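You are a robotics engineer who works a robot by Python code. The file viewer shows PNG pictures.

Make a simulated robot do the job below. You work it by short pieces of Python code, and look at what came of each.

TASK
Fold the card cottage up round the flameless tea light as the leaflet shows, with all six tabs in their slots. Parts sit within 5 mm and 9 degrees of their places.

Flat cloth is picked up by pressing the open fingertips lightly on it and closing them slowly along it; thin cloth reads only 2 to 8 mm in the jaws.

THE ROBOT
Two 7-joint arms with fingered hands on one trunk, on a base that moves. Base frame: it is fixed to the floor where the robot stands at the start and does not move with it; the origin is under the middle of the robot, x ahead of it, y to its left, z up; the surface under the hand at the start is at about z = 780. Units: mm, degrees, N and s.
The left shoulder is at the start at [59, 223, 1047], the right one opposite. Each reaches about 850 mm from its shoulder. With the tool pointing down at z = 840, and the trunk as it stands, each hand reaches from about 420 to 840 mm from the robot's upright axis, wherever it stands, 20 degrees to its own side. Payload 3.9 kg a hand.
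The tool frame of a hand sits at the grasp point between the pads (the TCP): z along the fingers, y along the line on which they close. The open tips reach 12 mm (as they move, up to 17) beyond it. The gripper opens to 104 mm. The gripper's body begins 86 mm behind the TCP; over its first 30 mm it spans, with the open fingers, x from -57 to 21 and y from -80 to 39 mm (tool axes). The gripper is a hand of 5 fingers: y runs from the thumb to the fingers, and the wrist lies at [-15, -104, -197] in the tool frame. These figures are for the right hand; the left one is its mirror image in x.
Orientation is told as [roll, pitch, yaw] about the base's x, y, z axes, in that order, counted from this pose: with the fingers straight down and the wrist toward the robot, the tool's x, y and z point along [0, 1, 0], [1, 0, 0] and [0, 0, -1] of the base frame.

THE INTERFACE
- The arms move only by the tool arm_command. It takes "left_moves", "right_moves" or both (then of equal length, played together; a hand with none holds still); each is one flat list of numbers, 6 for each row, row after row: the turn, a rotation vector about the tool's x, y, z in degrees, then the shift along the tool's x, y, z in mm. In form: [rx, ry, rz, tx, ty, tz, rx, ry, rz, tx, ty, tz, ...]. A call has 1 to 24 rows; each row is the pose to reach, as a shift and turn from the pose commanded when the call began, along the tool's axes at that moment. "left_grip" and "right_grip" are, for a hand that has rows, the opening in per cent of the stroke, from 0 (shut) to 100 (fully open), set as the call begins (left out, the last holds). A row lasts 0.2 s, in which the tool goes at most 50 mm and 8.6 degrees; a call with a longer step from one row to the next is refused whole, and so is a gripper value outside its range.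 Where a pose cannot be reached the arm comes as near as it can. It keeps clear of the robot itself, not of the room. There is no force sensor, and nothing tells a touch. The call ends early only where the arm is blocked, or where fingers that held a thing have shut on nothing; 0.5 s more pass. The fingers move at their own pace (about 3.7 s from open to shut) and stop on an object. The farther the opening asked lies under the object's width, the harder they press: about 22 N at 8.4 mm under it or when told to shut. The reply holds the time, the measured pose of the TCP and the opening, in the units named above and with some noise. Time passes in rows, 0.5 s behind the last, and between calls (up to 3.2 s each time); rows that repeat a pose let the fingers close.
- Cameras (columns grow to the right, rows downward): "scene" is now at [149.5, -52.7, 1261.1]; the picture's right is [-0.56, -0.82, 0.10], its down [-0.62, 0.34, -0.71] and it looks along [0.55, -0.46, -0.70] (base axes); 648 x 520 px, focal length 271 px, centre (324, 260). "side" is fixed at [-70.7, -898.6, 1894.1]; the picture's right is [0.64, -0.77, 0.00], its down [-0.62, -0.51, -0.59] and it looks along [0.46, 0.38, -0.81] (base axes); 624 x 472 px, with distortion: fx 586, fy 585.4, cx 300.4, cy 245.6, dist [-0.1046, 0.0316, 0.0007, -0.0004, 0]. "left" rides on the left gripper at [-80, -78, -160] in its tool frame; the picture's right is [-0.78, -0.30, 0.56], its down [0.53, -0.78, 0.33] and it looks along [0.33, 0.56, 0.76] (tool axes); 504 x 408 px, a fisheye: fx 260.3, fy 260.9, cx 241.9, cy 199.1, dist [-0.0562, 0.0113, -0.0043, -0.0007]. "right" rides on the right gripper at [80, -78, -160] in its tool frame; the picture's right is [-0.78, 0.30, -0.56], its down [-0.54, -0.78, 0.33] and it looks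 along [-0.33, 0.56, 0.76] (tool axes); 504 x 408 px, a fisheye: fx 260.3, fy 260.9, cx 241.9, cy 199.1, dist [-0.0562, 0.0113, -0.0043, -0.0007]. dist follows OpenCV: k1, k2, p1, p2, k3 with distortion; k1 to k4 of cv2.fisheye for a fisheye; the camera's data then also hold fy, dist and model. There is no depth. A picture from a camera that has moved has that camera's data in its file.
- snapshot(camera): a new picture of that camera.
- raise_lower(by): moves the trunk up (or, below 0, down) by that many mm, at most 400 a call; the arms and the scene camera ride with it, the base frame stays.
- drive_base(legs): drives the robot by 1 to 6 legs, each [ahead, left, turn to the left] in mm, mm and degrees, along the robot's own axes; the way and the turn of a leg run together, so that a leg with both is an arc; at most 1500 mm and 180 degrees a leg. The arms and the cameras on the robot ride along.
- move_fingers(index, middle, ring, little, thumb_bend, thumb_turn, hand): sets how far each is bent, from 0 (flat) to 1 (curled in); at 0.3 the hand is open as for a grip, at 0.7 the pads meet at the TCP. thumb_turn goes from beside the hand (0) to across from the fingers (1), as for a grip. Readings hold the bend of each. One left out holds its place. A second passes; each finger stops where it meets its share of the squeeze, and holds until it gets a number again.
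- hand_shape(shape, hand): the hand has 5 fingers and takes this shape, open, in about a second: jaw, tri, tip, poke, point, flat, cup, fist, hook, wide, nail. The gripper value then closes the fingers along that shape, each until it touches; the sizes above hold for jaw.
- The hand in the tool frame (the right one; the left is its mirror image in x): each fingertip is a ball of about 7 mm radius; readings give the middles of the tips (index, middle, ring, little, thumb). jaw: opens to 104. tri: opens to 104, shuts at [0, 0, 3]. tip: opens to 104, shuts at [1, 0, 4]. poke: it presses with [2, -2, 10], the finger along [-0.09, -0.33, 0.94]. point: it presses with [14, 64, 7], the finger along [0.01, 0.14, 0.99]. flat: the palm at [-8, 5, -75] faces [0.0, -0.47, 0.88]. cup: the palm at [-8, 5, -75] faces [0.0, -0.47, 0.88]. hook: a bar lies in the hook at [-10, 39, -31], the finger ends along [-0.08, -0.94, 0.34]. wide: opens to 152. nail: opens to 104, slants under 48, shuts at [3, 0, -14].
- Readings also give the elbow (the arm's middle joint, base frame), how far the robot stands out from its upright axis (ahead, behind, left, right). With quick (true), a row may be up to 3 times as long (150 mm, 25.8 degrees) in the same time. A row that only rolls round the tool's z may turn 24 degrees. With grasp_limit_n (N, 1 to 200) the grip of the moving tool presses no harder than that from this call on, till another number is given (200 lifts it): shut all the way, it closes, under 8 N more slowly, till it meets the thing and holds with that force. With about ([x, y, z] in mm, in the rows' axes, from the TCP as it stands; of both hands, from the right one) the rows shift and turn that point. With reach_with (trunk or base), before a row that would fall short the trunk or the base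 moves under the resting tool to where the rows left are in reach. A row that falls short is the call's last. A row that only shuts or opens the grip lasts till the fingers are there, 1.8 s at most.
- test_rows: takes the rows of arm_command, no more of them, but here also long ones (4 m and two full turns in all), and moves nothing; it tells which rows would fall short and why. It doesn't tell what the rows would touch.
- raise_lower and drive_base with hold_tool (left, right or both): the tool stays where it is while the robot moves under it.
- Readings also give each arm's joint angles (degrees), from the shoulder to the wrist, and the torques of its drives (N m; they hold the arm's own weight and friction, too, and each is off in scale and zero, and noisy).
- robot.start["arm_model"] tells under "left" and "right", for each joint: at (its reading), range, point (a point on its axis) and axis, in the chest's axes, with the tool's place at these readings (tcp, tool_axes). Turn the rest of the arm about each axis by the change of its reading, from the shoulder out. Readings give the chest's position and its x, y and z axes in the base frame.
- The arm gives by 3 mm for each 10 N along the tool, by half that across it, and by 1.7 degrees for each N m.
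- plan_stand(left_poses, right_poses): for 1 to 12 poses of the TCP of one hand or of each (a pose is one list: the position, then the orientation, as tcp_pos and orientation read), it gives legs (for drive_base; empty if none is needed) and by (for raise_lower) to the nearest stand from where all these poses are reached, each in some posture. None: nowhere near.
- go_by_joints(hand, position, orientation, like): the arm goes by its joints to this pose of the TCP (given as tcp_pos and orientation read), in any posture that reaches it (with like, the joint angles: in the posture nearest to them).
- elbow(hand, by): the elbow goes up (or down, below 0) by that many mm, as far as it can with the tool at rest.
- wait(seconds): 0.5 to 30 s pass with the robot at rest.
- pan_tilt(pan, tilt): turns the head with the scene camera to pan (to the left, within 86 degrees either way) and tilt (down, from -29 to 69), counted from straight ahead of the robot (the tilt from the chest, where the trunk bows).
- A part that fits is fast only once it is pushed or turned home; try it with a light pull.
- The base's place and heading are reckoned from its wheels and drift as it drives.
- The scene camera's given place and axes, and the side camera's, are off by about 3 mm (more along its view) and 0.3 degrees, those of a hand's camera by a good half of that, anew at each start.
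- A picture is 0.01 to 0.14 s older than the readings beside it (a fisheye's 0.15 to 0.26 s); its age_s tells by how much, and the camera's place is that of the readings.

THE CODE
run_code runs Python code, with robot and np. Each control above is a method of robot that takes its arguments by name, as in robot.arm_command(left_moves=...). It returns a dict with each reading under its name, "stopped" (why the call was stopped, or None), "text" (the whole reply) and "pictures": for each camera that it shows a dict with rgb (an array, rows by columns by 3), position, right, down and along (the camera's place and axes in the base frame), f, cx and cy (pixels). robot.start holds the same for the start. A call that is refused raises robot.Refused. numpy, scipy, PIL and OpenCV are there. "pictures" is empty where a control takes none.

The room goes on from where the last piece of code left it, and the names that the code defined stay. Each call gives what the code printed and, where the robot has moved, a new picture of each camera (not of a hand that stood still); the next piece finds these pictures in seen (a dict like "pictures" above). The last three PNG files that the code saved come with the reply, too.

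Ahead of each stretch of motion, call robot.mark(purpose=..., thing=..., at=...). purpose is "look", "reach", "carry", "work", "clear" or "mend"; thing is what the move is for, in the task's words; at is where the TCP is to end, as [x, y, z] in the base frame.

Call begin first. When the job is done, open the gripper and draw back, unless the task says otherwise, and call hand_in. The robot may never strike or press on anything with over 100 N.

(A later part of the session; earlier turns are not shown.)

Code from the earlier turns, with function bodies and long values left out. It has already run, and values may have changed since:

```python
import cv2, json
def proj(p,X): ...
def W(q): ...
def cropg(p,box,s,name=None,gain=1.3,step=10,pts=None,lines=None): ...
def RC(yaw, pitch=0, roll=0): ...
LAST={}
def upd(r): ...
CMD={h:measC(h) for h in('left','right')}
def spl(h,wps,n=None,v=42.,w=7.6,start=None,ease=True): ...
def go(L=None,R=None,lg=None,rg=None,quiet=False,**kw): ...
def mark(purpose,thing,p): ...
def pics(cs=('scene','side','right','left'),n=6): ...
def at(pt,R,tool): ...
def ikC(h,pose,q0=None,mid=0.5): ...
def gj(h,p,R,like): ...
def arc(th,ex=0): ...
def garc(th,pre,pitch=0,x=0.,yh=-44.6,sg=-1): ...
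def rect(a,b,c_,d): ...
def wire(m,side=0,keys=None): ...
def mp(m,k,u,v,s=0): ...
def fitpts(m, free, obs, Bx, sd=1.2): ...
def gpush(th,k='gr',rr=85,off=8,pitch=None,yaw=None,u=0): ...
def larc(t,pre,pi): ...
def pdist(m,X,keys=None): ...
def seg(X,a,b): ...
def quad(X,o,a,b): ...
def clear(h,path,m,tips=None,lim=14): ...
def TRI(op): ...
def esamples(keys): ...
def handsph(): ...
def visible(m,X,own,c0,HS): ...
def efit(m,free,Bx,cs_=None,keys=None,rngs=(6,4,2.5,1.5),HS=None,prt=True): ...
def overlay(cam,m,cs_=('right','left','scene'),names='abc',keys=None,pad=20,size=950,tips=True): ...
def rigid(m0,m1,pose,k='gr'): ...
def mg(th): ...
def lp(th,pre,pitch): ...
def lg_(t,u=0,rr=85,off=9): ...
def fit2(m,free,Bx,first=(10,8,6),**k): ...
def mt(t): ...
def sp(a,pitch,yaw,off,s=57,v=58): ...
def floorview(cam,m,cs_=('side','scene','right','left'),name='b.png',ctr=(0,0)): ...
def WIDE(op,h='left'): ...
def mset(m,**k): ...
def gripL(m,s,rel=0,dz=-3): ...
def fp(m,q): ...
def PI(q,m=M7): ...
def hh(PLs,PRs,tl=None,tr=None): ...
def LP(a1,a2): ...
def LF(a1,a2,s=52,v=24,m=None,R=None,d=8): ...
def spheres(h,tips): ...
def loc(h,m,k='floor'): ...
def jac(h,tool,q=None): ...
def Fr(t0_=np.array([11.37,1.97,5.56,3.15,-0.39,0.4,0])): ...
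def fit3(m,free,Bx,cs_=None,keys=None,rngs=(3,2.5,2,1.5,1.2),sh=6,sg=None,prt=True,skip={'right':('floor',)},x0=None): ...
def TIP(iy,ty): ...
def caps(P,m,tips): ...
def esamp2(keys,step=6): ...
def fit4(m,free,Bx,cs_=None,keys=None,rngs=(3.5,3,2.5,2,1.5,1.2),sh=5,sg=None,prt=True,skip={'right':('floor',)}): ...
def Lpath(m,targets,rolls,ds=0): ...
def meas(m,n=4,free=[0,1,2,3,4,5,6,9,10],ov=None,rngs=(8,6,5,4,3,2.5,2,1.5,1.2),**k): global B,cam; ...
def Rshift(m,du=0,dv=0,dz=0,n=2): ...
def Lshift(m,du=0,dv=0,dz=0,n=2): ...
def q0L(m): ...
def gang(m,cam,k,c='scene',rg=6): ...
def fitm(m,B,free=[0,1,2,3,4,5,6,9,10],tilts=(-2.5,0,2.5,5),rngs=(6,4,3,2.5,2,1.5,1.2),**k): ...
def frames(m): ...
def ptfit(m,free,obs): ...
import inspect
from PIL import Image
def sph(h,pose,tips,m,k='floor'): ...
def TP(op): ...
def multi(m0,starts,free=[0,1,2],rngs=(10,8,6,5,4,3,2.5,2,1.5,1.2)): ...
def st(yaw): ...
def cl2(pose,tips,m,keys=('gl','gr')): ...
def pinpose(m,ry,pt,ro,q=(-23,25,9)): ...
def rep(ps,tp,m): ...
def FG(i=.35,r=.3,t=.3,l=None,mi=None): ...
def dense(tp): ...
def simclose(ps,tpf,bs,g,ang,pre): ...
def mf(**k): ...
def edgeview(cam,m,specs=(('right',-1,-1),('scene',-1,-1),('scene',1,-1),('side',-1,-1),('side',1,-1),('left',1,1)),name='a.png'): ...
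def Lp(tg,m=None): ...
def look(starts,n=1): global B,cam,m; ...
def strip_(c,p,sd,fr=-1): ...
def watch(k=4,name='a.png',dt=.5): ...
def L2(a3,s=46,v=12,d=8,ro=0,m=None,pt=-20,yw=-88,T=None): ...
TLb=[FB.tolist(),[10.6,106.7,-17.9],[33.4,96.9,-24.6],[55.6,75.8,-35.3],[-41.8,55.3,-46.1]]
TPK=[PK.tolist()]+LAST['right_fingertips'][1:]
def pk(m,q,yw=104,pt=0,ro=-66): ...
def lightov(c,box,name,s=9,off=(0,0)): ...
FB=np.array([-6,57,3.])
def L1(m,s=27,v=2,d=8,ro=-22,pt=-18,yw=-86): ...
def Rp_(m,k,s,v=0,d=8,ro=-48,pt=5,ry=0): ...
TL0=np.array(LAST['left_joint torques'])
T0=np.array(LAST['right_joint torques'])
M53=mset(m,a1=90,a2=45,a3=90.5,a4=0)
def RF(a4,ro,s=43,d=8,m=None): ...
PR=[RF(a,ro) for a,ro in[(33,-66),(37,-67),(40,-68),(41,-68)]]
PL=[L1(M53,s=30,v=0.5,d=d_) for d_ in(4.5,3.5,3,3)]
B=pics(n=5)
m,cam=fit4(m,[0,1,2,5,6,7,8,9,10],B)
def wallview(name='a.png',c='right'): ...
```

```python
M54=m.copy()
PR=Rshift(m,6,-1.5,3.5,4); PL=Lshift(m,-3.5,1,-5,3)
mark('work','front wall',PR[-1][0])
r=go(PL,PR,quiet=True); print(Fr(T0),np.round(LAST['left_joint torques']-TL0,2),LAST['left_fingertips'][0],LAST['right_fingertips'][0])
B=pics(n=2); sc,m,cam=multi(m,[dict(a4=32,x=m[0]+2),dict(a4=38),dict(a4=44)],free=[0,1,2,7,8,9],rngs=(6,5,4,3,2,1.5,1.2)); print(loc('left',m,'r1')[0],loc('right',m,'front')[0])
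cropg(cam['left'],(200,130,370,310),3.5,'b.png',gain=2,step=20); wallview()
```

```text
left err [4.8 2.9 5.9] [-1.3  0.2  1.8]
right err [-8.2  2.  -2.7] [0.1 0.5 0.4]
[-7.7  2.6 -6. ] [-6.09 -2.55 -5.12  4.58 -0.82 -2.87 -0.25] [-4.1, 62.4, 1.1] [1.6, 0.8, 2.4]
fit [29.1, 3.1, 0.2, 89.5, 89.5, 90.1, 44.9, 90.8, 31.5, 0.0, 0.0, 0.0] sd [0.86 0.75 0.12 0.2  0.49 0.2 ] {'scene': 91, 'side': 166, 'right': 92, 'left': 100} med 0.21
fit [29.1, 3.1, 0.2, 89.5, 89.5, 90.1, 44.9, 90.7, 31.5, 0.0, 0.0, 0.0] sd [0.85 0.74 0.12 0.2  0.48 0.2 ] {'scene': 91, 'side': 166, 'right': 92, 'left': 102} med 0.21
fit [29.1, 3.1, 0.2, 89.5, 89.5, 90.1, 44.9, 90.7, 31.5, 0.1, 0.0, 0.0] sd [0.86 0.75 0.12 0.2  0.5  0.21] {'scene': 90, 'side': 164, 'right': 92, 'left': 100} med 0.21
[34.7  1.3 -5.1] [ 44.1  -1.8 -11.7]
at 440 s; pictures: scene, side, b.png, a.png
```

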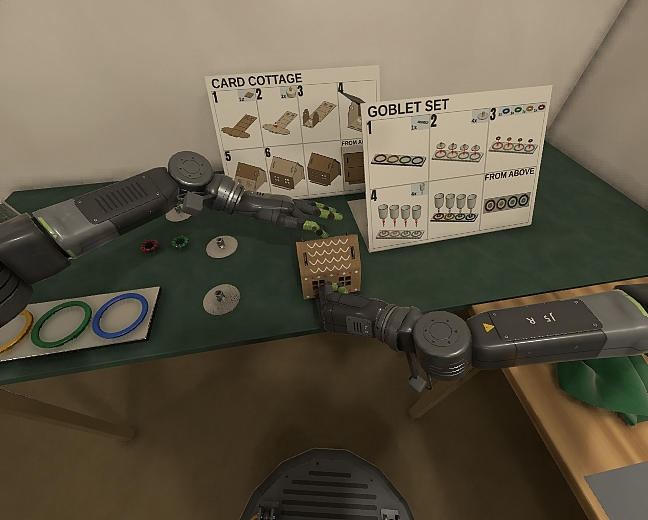

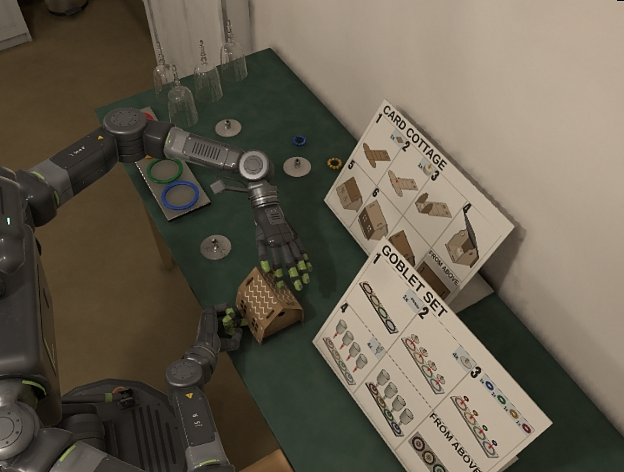

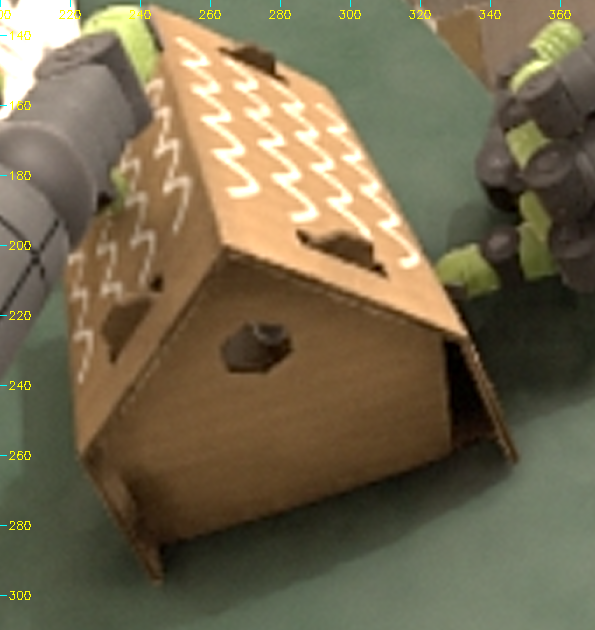

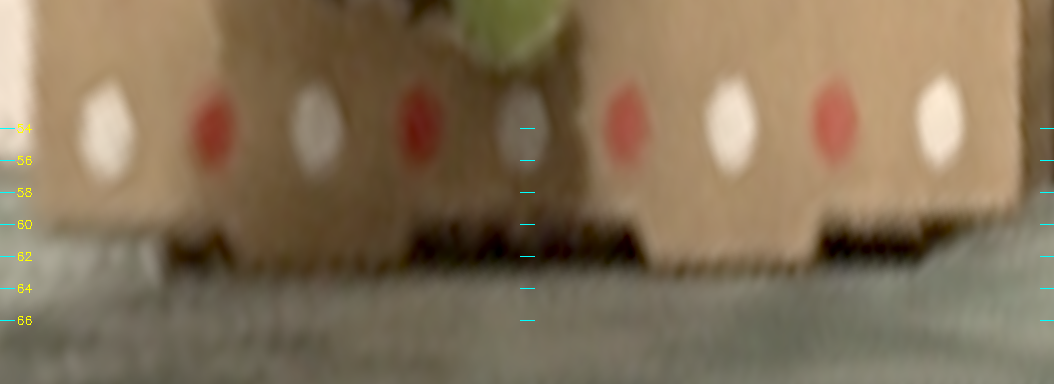

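```python
M55=mset(m,tilt=0,roll=0); m=M55.copy()
def Lb(m,u=53.3,v=0,z=15,ro=-36,pt=-18,ry=0): return at(fp(m,(u,v,z-1)),RC(m[2]-90+ry,pt,ro),FB)
for ro,pt,ry in[(-36,-18,0),(-40,-18,5),(-40,-10,8),(-45,-10,12),(-32,-10,0),(-45,-20,15)]:
    p=Lb(m,ro=ro,pt=pt,ry=ry); a_,ra_,na_=spheres('left',TLb); P=p[0]+a_@p[1].T; D=pdist(m,P); d=np.min([x-ra_ for x in D.values()],axis=0); j=np.argsort(d)[:4]; q,e,J=ikC('left',Lb(m,u=62,ro=ro,pt=pt,ry=ry))
    print(ro,pt,ry,[(na_[i],float(round(d[i],1))) for i in j],'low',(P[:,2]-ra_).min().round(1),q.round(0),round(e,1),J[3].round(0))
```

```text
-36 -18 0 [('iT', 1.1), ('t1.0', 4.6), ('t0.8', 6.8), ('iD', 8.2)] low 8.0 [  84.    7.  -75.    8.  136. -100.  -72.] 0.9 [-66. 254. 184.]
-40 -18 5 [('iT', 1.1), ('t1.0', 6.3), ('t0.8', 7.4), ('iD', 8.9)] low 4.1 [ 82.  14. -75.  22. 139. -93. -63.] 0.0 [-66. 296. 170.]
-40 -10 8 [('iT', 1.1), ('t1.0', 7.9), ('iD', 9.0), ('t0.8', 10.5)] low 1.2 [ 84.  20. -79.  36. 137. -85. -51.] 0.0 [-64. 329. 180.]
-45 -10 12 [('iT', 1.1), ('iD', 10.0), ('t1.0', 10.7), ('t0.8', 12.4)] low -5.0 [ 82.  21. -78.  36. 139. -85. -48.] 0.0 [-66. 334. 172.]
-32 -10 0 [('iT', 1.1), ('t1.0', 3.1), ('iD', 7.2), ('t0.8', 7.2)] low 8.0 [ 86.  17. -81.  32. 135. -88. -60.] 0.0 [-60. 312. 193.]
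-45 -20 15 [('iT', 1.1), ('t0.8', 4.0), ('t1.0', 6.2), ('iD', 9.2)] low -1.1 [ 76.  24. -73.  41. 143. -80. -54.] 0.0 [-78. 356. 147.]
at 440 s; pictures: none, as the robot has not moved
```

```python
RB=dict(ro=-35,pt=-10,ry=4)
PL=spl('left',[L1(m,s=33,v=0,d=14)],n=3); PL+=spl('left',[at(fp(m,(58,0,76)),RC(-86,-15,-27),FB),at(fp(m,(62,0,45)),RC(-86,-12,-33),FB),Lb(m,u=58,z=17,**RB)],n=7,start=PL[-1])
PR=spl('right',[RF(20,-68,s=46,d=13,m=M55)],n=4)
clear('left',PL[2:],m,TLb,lim=15); print([round(ikC('left',p)[1],1) for p in PL[2::2]])
mark('reach','back wall',PL[-1][0])
r=go(PL,PR,quiet=True); T0=np.array(LAST['right_joint torques']); TL0=np.array(LAST['left_joint torques'])
B=pics(n=2); sc,m,cam=multi(m,[dict(a4=16),dict(a4=18,x=m[0]+6),dict(a4=18,x=m[0]-6)],free=[0,1,2,5,6,7,8],rngs=(6,5,4,3,2,1.5,1.2)); print(loc('left',m)[[0,4]],loc('right',m,'front')[0],LAST['left_fingertips'][0])
wallview()
```

```text
left {'floor': (13.1, 'iT', 7), 'back': (5.8, 'iT', 7), 'r1': (6.0, 'iT', 0), 'table': (9.4, 'lT', 7)}
[np.float64(0.0), np.float64(0.0), np.float64(0.0), np.float64(0.0)]
left err [-1.3 -0.7 -1.2] [-0.2 -0.   0. ]
right err [0.1 0.1 0.1] [-0.   0.2  0.2]
fit [29.9, 3.8, -1.2, 89.5, 89.5, 89.9, 45.2, 90.4, 17.7, 0.0, 0.0, 0.0] sd [0.76 0.7  0.11 0.16 0.34 0.37 0.52] {'scene': 97, 'side': 178, 'right': 87, 'left': 116} med 0.21
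fit [30.0, 3.8, -1.2, 89.5, 89.5, 89.9, 45.2, 90.3, 17.9, 0.0, 0.0, 0.0] sd [0.76 0.7  0.11 0.16 0.34 0.37 0.52] {'scene': 96, 'side': 178, 'right': 87, 'left': 116} med 0.21
fit [27.7, 3.8, -1.4, 89.5, 89.5, 89.6, 46.0, 89.8, 18.2, 0.0, 0.0, 0.0] sd [0.79 0.7  0.11 0.16 0.34 0.38 0.52] {'scene': 95, 'side': 181, 'right': 75, 'left': 120} med 0.2
[[49.9  1.4 18.7]
 [54.1 12.8 69.1]] [ 45.8  -2.  -11.9] [-13.2, 55.8, 3.1]
at 442 s; pictures: scene, right, left, side, a.png
```

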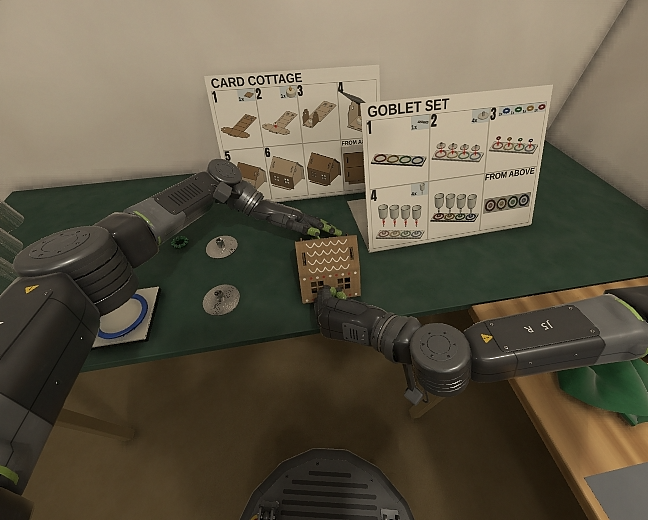

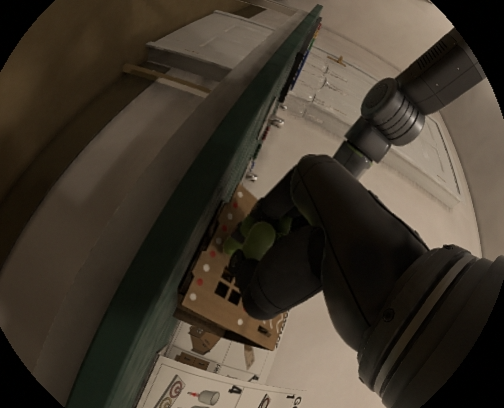

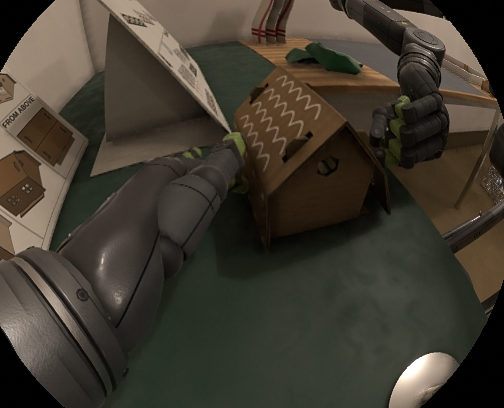

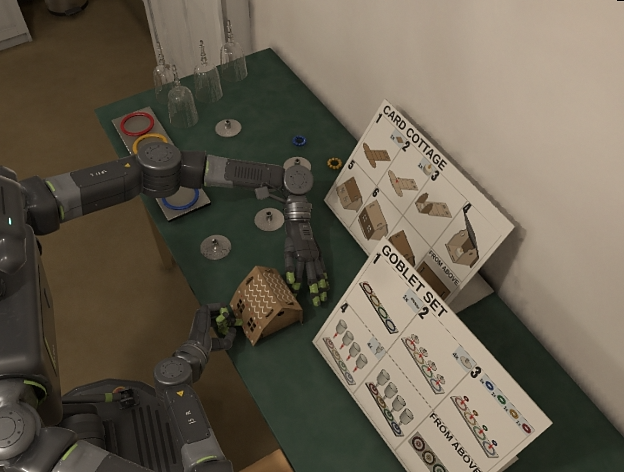

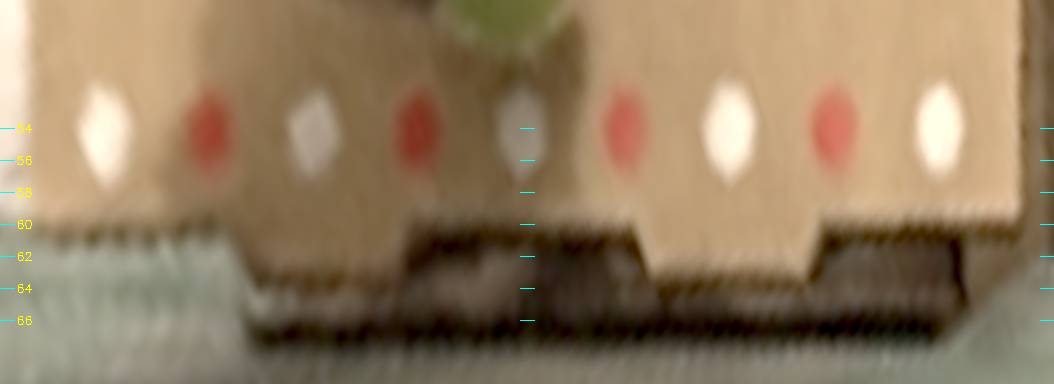

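```python
M56=mset(m,a1=90,a2=45,a3=90.4); RB=dict(ro=-42,pt=-12,ry=7)
PL=[Lb(M56,u=u_,z=z_,ro=ro,pt=-12,ry=7) for u_,z_,ro in[(59,20,-38),(59,23,-42),(57,23,-42),(55,23,-42),(53,23,-42),(51,23,-42),(49.5,23,-42)]]
PR=[RF(a,-70,s=43,d=d_,m=M56) for a,d_ in[(19,11),(24,10),(29,10),(32,8),(32,5),(32,2.5),(32,1)]]
PR=[(p+[0,1.5,.25*max(0,i-3)*2.5],R_) for i,(p,R_) in enumerate(PR)]
clear('left',PL[:3],m,TLb,lim=15); print([ikC('left',p)[0].round(0).tolist() for p in PL[1:2]])
mark('work','front wall',PR[-1][0])
r=go(PL,PR,quiet=True); print(Fr(T0),np.round(LAST['left_joint torques']-TL0,2),LAST['left_fingertips'][0],LAST['right_fingertips'][0])
B=pics(n=2); sc,m,cam=multi(M56,[dict(a4=32,x=m[0]+3),dict(a4=38),dict(a4=44)],free=[0,1,2,7,8,9],rngs=(8,6,5,4,3,2,1.5,1.2)); print(loc('left',m)[[0,4]],loc('right',m,'front')[0])
cropg(cam['left'],(210,50,420,270),3,'b.png',gain=2,step=20); wallview()
```

```text
left {'back': (4.8, 'iT', 2), 'r1': (13.6, 't1.0', 0), 'table': (7.4, 'lT', 1)}
[[84.0, 16.0, -76.0, 27.0, 137.0, -92.0, -55.0]]
left err [2.5 0.4 0.5] [-0.2  0.1  1.5]
right err [-4.   1.6  0.1] [0.3 0.4 0.3]
[-9.1 -1.9  1.7] [-1.94 -1.87 -1.08  2.53  0.23 -1.85 -0.21] [-9.3, 60.7, 2.8] [2.8, -2.4, 2.5]
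fit [35.9, 2.8, -5.1, 89.5, 89.5, 90.0, 45.0, 91.2, 30.3, 4.2, 0.0, 0.0] sd [0.8  0.69 0.11 0.2  0.43 0.19] {'scene': 95, 'side': 184, 'right': 89, 'left': 105} med 0.2
fit [35.1, 2.8, -5.1, 89.5, 89.5, 90.0, 45.0, 91.3, 30.3, 4.2, 0.0, 0.0] sd [0.79 0.69 0.11 0.2  0.44 0.19] {'scene': 93, 'side': 183, 'right': 81, 'left': 104} med 0.18
fit [35.1, 2.8, -5.1, 89.5, 89.5, 90.0, 45.0, 91.3, 30.3, 4.1, 0.0, 0.0] sd [0.79 0.69 0.11 0.2  0.44 0.19] {'scene': 93, 'side': 183, 'right': 82, 'left': 104} med 0.19
[[47.3  1.  18.3]
 [55.4 20.2 68. ]] [ 42.1  -2.9 -10.6]
at 444 s; pictures: scene, right, left, side, b.png, a.png
```

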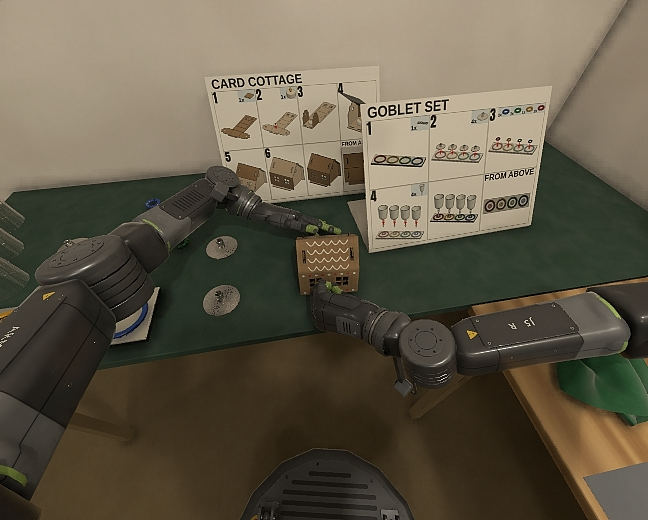

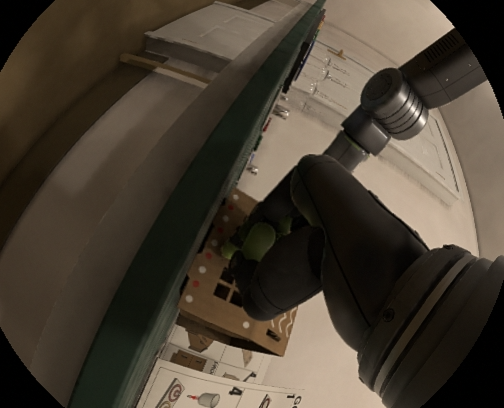

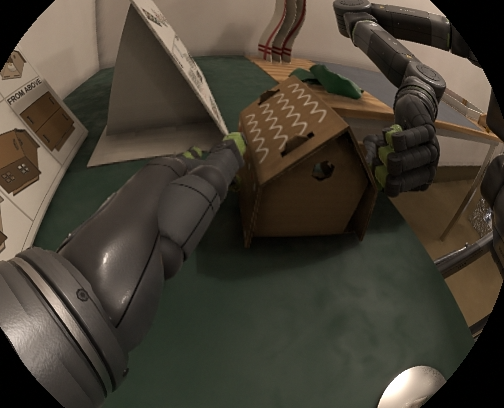

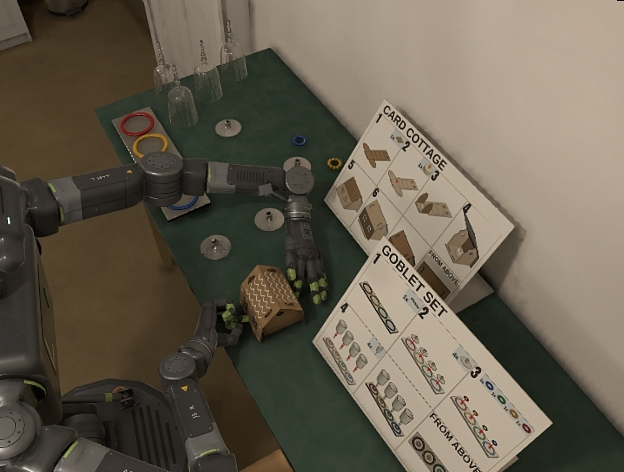

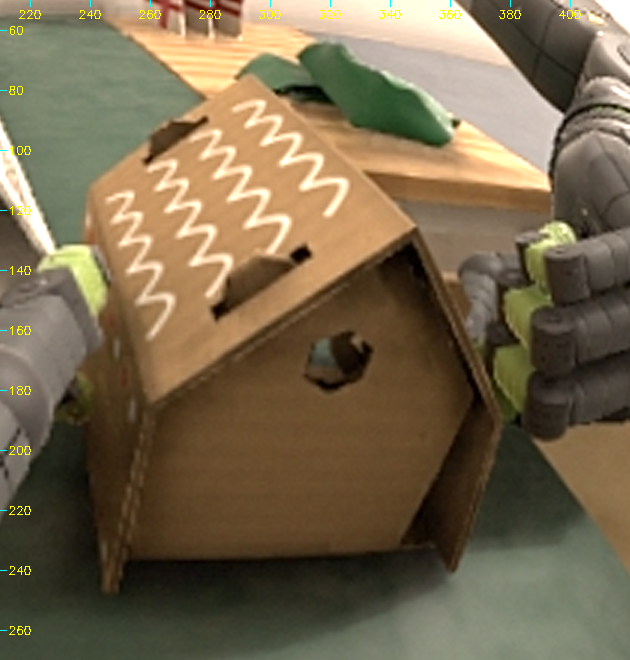

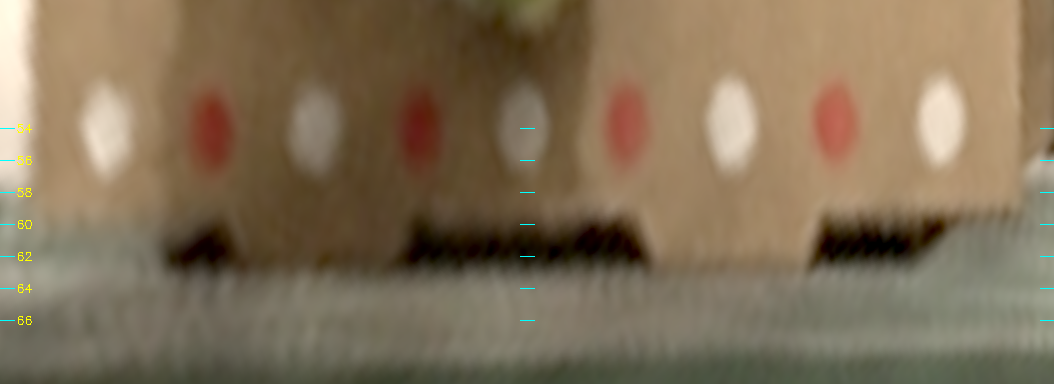

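```python
PL=[Lb(M56,u=u_,z=z_,ro=ro,pt=-12,ry=7) for u_,z_,ro in[(52,21.5,-41),(55,20,-39.5),(59,19,-38),(64,19,-36),(66,20,-35)]]
PR=[RF(a,-70,s=43,d=d_,m=M56) for a,d_ in[(32,4),(32,8),(28,10),(22,11),(17,15)]]
mark('mend','front wall',PR[-1][0])
r=go(PL,PR,quiet=True)
B=pics(n=2); sc,m,cam=multi(mset(M56,a4=18),[dict(yaw=-3),dict(yaw=-5,x=m[0]-1)],free=[0,1,2,7,8,9],rngs=(8,6,5,4,3,2,1.5,1.2)); print(loc('left',m)[[0,4]],loc('right',m,'front')[0],LAST['left_fingertips'][0])
M57=mset(m,tilt=0); m=M57.copy()
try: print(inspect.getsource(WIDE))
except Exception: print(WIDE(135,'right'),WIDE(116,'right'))
FBM=np.array([2,58,3.5]); TL2=[[-8,58,3],[11,59,4]]+TLb[2:]
def Lr(m,z,u=0,v=0): return at(fp(m,(u,v,z-1)),RC(m[2]-90,-18,0),FBM)
def RG(m,d,s=22):
    o,u,v,n=frames(m)['front']; return at(o+s*u-d*n,RC(90+m[2],0,-(m[5]+m[6]+m[7]+m[8]-180)),[0,0,0])
print(mp(m,'r2',0,0)); clear('left',[Lr(m,108)],m,TL2); print(ikC('left',Lr(m,108))[0].round(0))
for op in(140,116): clear('right',[RG(m,-4)],m,WIDE(op,'right')); S_=sph('right',RG(m,-4),WIDE(op,'right'),m,'front'); print({k:S_[k][0] for k in('iT','iD','mT','rT','lT','t1.0','t0.8')})
print(ikC('right',RG(m,-4))[0].round(0),ikC('right',RG(m,35))[0].round(0)); hh([Lr(m,108)],[RG(m,-4)],TL2,WIDE(140,'right'))
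```

```text
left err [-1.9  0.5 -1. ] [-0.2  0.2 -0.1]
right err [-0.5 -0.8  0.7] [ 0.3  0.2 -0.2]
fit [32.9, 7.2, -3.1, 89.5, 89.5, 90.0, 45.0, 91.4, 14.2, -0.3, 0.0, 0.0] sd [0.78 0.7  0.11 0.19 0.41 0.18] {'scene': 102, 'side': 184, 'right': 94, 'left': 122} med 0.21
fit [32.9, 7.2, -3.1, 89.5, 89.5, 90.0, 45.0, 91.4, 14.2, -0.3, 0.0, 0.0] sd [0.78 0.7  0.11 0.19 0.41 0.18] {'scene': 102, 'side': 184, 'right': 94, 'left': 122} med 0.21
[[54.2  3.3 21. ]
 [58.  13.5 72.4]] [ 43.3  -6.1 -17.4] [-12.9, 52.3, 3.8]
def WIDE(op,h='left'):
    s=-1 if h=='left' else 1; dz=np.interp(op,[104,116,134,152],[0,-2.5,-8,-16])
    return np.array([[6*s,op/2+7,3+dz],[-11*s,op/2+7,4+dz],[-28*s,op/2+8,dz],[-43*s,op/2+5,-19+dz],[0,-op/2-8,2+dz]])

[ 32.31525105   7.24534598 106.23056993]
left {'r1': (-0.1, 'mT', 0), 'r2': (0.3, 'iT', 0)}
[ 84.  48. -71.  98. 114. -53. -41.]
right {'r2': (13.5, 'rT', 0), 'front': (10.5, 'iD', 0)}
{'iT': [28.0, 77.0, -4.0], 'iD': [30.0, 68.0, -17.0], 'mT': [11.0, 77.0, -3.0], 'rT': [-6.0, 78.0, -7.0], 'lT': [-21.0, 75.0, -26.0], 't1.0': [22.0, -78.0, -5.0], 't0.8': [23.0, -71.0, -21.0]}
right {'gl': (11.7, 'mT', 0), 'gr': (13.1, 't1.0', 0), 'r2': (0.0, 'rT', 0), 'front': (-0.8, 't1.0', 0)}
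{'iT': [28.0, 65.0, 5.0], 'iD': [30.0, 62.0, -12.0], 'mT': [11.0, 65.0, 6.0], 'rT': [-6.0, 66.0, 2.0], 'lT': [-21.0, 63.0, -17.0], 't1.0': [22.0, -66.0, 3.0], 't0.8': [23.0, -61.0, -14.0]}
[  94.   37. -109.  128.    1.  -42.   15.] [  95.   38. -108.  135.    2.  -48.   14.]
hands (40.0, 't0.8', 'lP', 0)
at 446 s; pictures: scene, right, left, side
```

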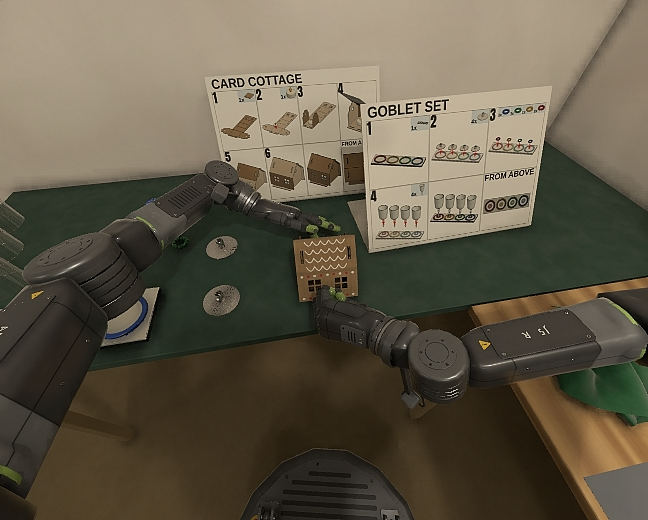

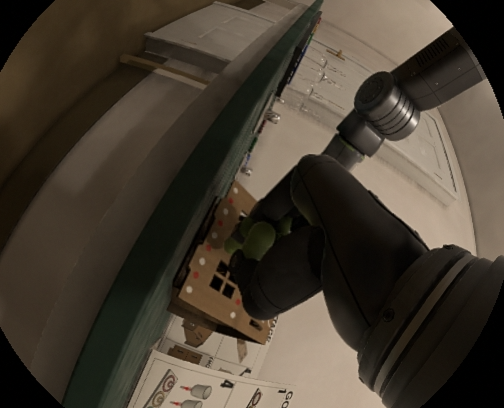

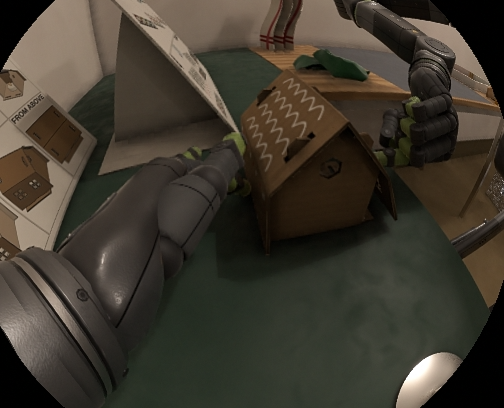

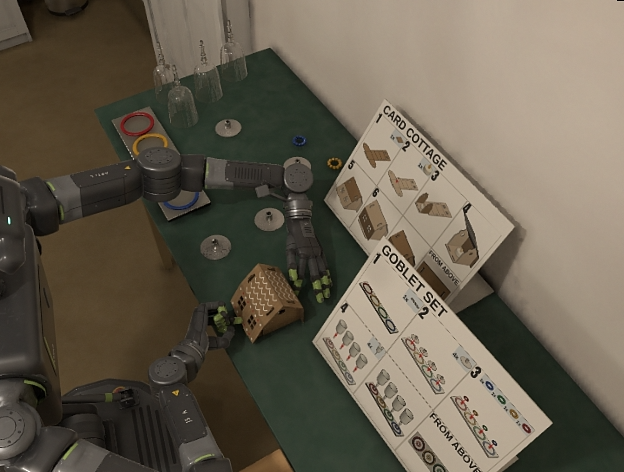

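```python
hh([Lr(m,108)],[RG(m,-2,s=6)],TL2,WIDE(140,'right'))
PL=spl('left',[at(fp(m,(70,0,50)),RC(-87,-13,-32),FB),at(fp(m,(60,0,90)),RC(-89,-15,-22),FB),at(fp(m,(22,0,122)),RC(-91,-17,-8),FB),Lr(m,122)],n=8)
PR=spl('right',[RG(m,32,s=8)],n=6)
clear('left',PL,m,lim=15); clear('right',PR,m,TPK,lim=25)
mark('mend','roof',PR[-1][0])
r=go(PL,PR,quiet=True)
upd(robot.move_fingers(hand='left',middle=.3)); upd(robot.hand_shape(shape='wide',hand='right'))
r=go(spl('left',[Lr(m,115)],n=3),spl('right',[RG(m,-1,s=6)],n=5),rg=88,quiet=True)
print(LAST['left_fingertips'][:2],LAST['right_fingertips'],LAST['right_opening'])
B=pics(n=2); m,cam=fit4(m,[0,1,2,7,8],B); print(loc('left',m)[[0,1,4]],loc('right',m,'front'))
cropg(cam['side'],(205,250,325,370),7,'a.png',gain=1.7,step=20); cropg(cam['left'],(170,80,400,320),3.5,'b.png',gain=1.7,step=20);
```

```text
hands (23.9, 't0.8', 'lP', 0)
left {'back': (9.6, 'iT', 0), 'r1': (7.8, 'iT', 6), 'r2': (7.8, 'iT', 6)}
right {'r2': (21.7, 'iT', 5), 'front': (9.6, 'iT', 0)}
left err [-1.9  0.6 -0.5] [-0.1 -0.1  0.1]
right err [0.3 0.9 0. ] [-0.  -0.1  0.1]
left err [-0.8  0.1  0.8] [-0.  -0.1  0.1]
right err [1.1 0.7 0.5] [-0.  -0.1  0.1]
[[-12.9, 52.3, 3.8], [10.5, 87.9, -2.3]] [[6.1, 72.9, -6.4], [-10.4, 74.7, -5.5], [-27.0, 73.3, -10.0], [-42.5, 70.8, -29.3], [0.5, -74.5, -7.2]] 133.5
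fit [34.1, 6.5, -3.0, 89.5, 89.5, 90.0, 45.0, 90.5, 15.3, 0.0, 0.0, 0.0] sd [0.74 0.75 0.13 0.29 0.61] {'scene': 46, 'side': 120, 'right': 57, 'left': 90} med 0.21
[[-16.8   6.  112.7]
 [  6.6 -25.9 129.6]
 [-42.4  18.6 156.8]] [[ 12.   74.3  -4.8]
 [ -4.5  76.1  -3.9]
 [-21.1  74.7  -8.4]
 [-36.6  72.2 -27.7]
 [  6.3 -73.1  -5.5]]
at 452 s; pictures: scene, right, left, side, a.png, b.png
```

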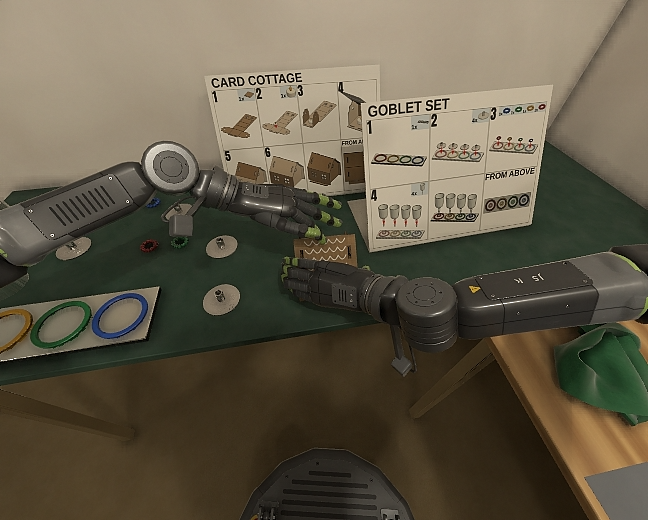

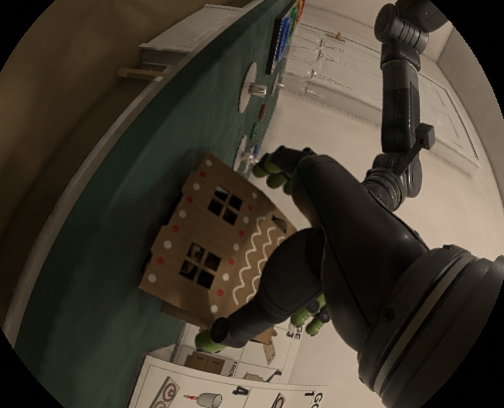

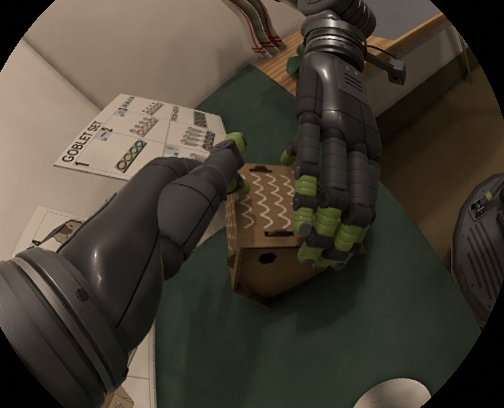

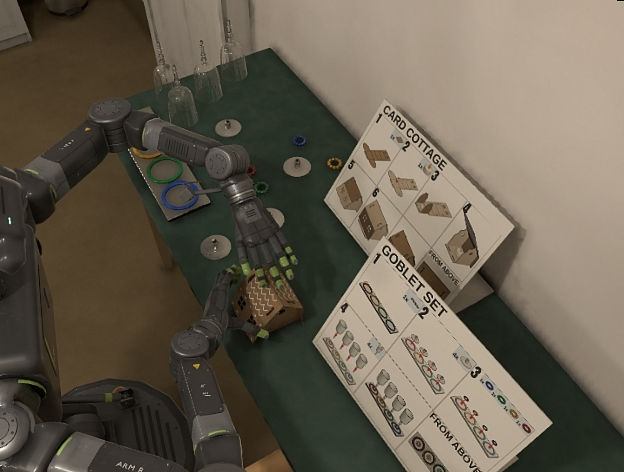

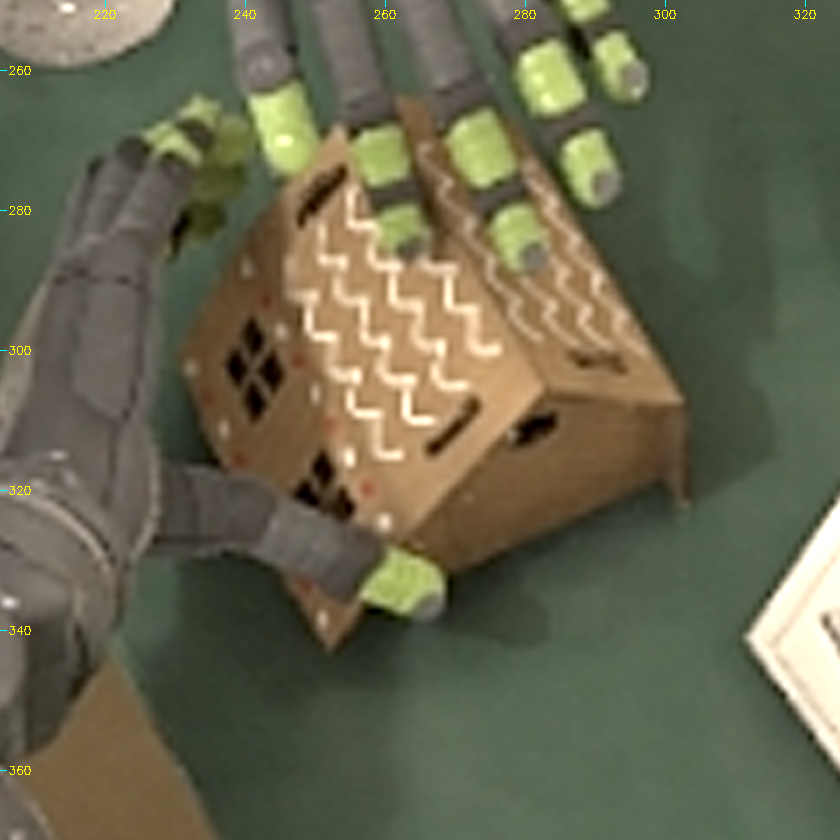

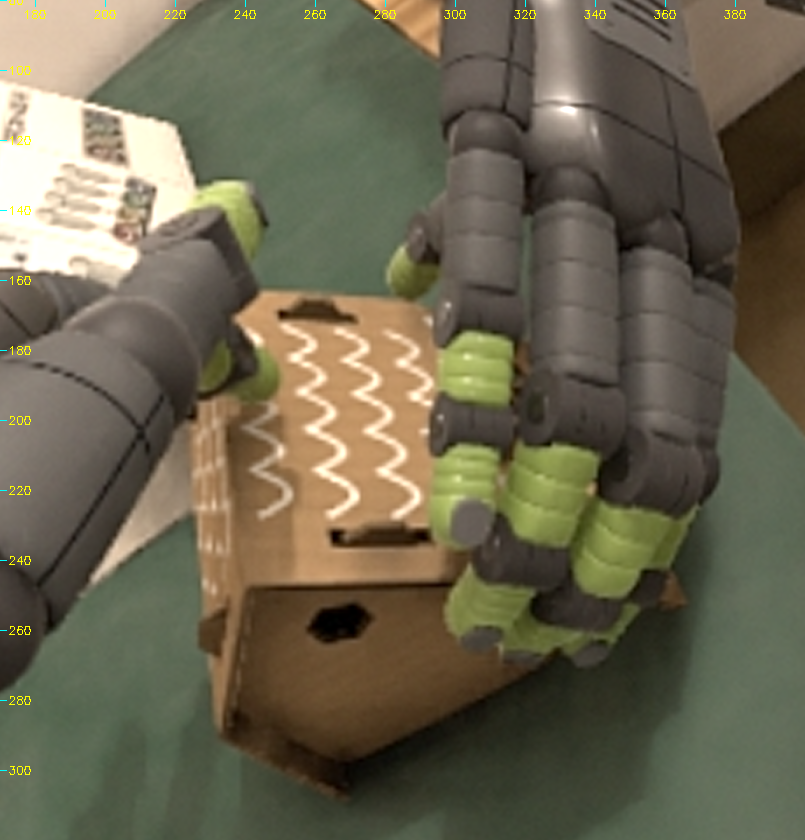

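```python
M58=m.copy()
upd(robot.move_fingers(hand='left',middle=.33)); print(LAST['left_bend'],LAST['left_fingertips'][:2])
PR=spl('right',[RG(m,-2,s=6)],n=2); PL=Lshift(m,5,0,0,2)
r=go(PL,PR+[PR[-1]]*3,rg=69,grasp_limit_n=13,quiet=True)
print(LAST['left_fingertips'][:2],LAST['right_fingertips'],LAST['right_opening'])
B=pics(n=2); m,cam=fit4(m,[0,1,2,7,8,9],B); print(loc('left',m)[[0,1,4]],loc('right',m,'front'))
cropg(cam['side'],(205,250,325,370),6,'a.png',gain=1.7,step=20); cropg(cam['right'],(130,130,340,370),3.5,'b.png',gain=1.7,step=20);
```

```text
[0.34, 0.17, 0.0, 0.0, 0.75, 0.07] [[-12.9, 52.3, 3.8], [11.1, 79.7, 2.8]]
left err [-1.2  0.3 -1.7] [-0.  -0.1  0.1]
right err [ 1.  -0.6  0.3] [0.1 0.  0.2]
[[-12.9, 52.3, 3.8], [10.7, 64.4, 5.5]] [[6.3, 64.2, 1.5], [-10.5, 62.6, 1.8], [-28.3, 59.7, -1.1], [-42.1, 52.8, -17.0], [0.8, -63.4, -0.7]] 111.0
fit [34.3, 5.4, -4.8, 89.5, 89.5, 90.0, 45.0, 90.6, 15.8, -0.0, 0.0, 0.0] sd [0.87 0.77 0.13 0.32 0.63 0.25] {'scene': 37, 'side': 124, 'right': 60, 'left': 83} med 0.18
[[-12.8   6.9 110.2]
 [ 11.2  -4.3 112.4]
 [-38.6  19.1 152. ]] [[ 12.7  63.2   1.6]
 [ -4.1  61.9   2.1]
 [-22.   59.2  -0.5]
 [-36.1  52.  -16. ]
 [  5.2 -64.3   3.6]]
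at 455 s; pictures: scene, right, left, side, a.png, b.png
```

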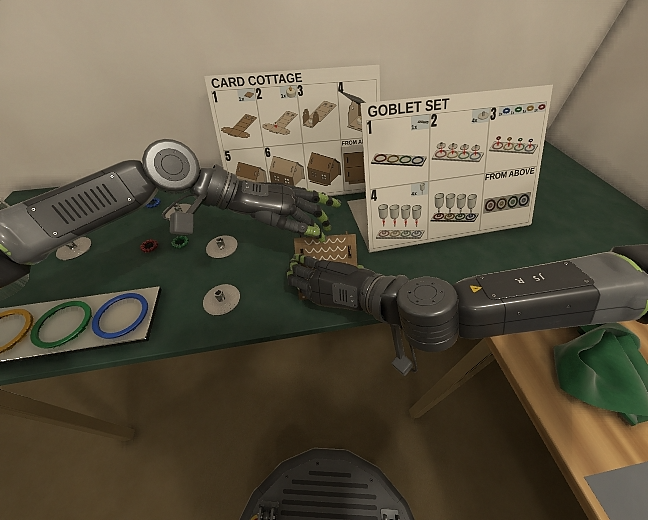

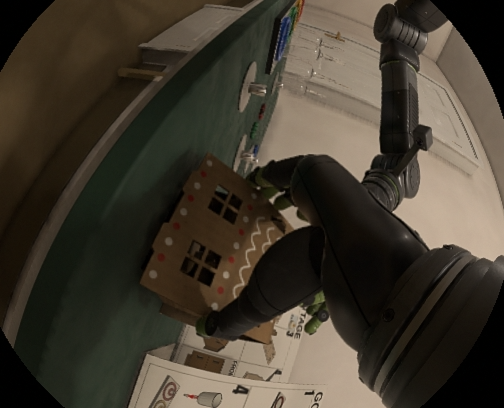

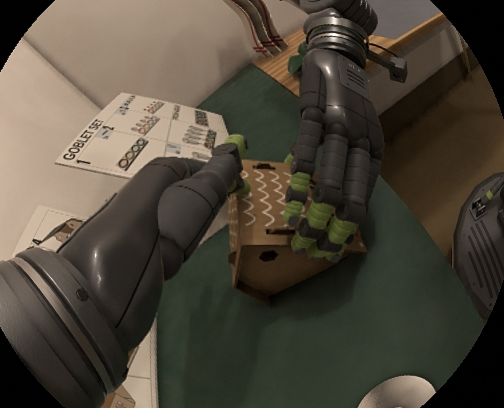

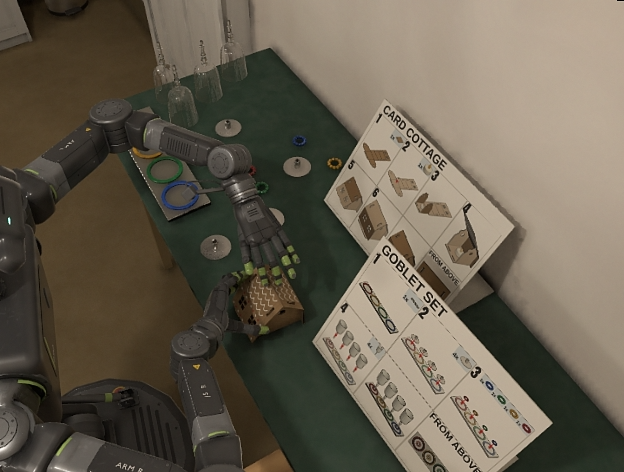

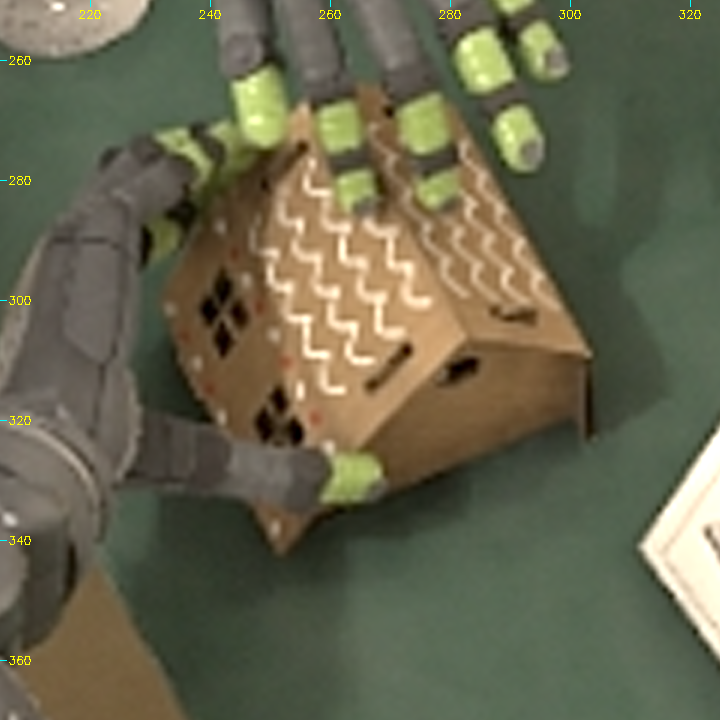

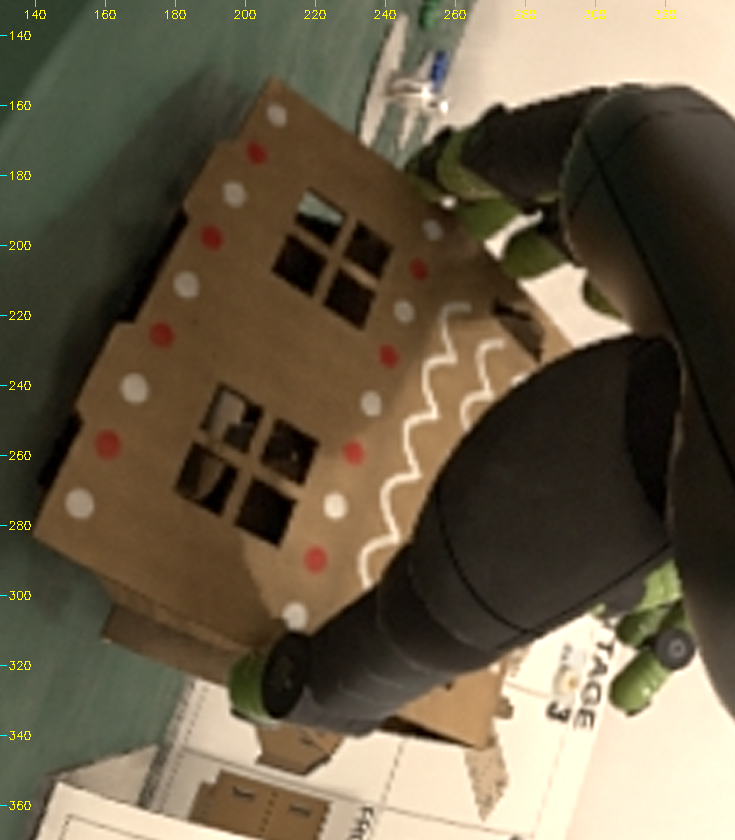

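```python
T0=np.array(LAST['right_joint torques']); TL0=np.array(LAST['left_joint torques']); M59=m.copy(); G0=CMD['right']
PL=Lshift(m,1,0,-12,4); PR=[G0]*4+Rshift(m,-4.5,0,6.5,4)
mark('mend','roof',PR[-1][0])
r=go(PL,PR,quiet=True); print(Fr(T0),np.round(LAST['left_joint torques']-TL0,2),LAST['right_opening'])
B=pics(n=2); sc,m,cam=multi(m,[dict(),dict(a3=85,a4=20)],free=[0,1,2,7,8,9],rngs=(6,5,4,3,2,1.5,1.2)); print(loc('left',m)[[0,1,4]],loc('right',m,'front'))
overlay(cam,m,cs_=('left',),names='a',size=700,pad=10)
```

```text
left err [-1.4 -0.8  3. ] [-0.8  0.   0. ]
right err [ 2.2 -0.5 -1.3] [0.1 0.  0. ]
[ 2.5  0.4 -5.5] [-3.6   0.48 -2.81  0.21 -0.68 -0.71 -0.04] 110.3
fit [33.1, 4.2, -5.4, 89.5, 89.5, 90.0, 45.0, 88.8, 16.9, -0.7, 0.0, 0.0] sd [0.89 0.77 0.14 0.35 0.65 0.28] {'scene': 40, 'side': 120, 'right': 51, 'left': 75} med 0.21
fit [33.1, 4.2, -5.4, 89.5, 89.5, 90.0, 45.0, 88.8, 16.9, -0.8, 0.0, 0.0] sd [0.89 0.77 0.14 0.35 0.65 0.28] {'scene': 40, 'side': 120, 'right': 51, 'left': 75} med 0.21
[[-14.1   4.1 105.2]
 [ 11.7   6.7 104.4]
 [-37.5  19.4 144. ]] [[  9.2  63.5  -2.1]
 [ -6.5  62.8   0. ]
 [-23.9  58.5  -3.1]
 [-37.9  53.  -20.2]
 [  2.  -62.4   1. ]]
at 457 s; pictures: scene, right, left, side, a.png
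```

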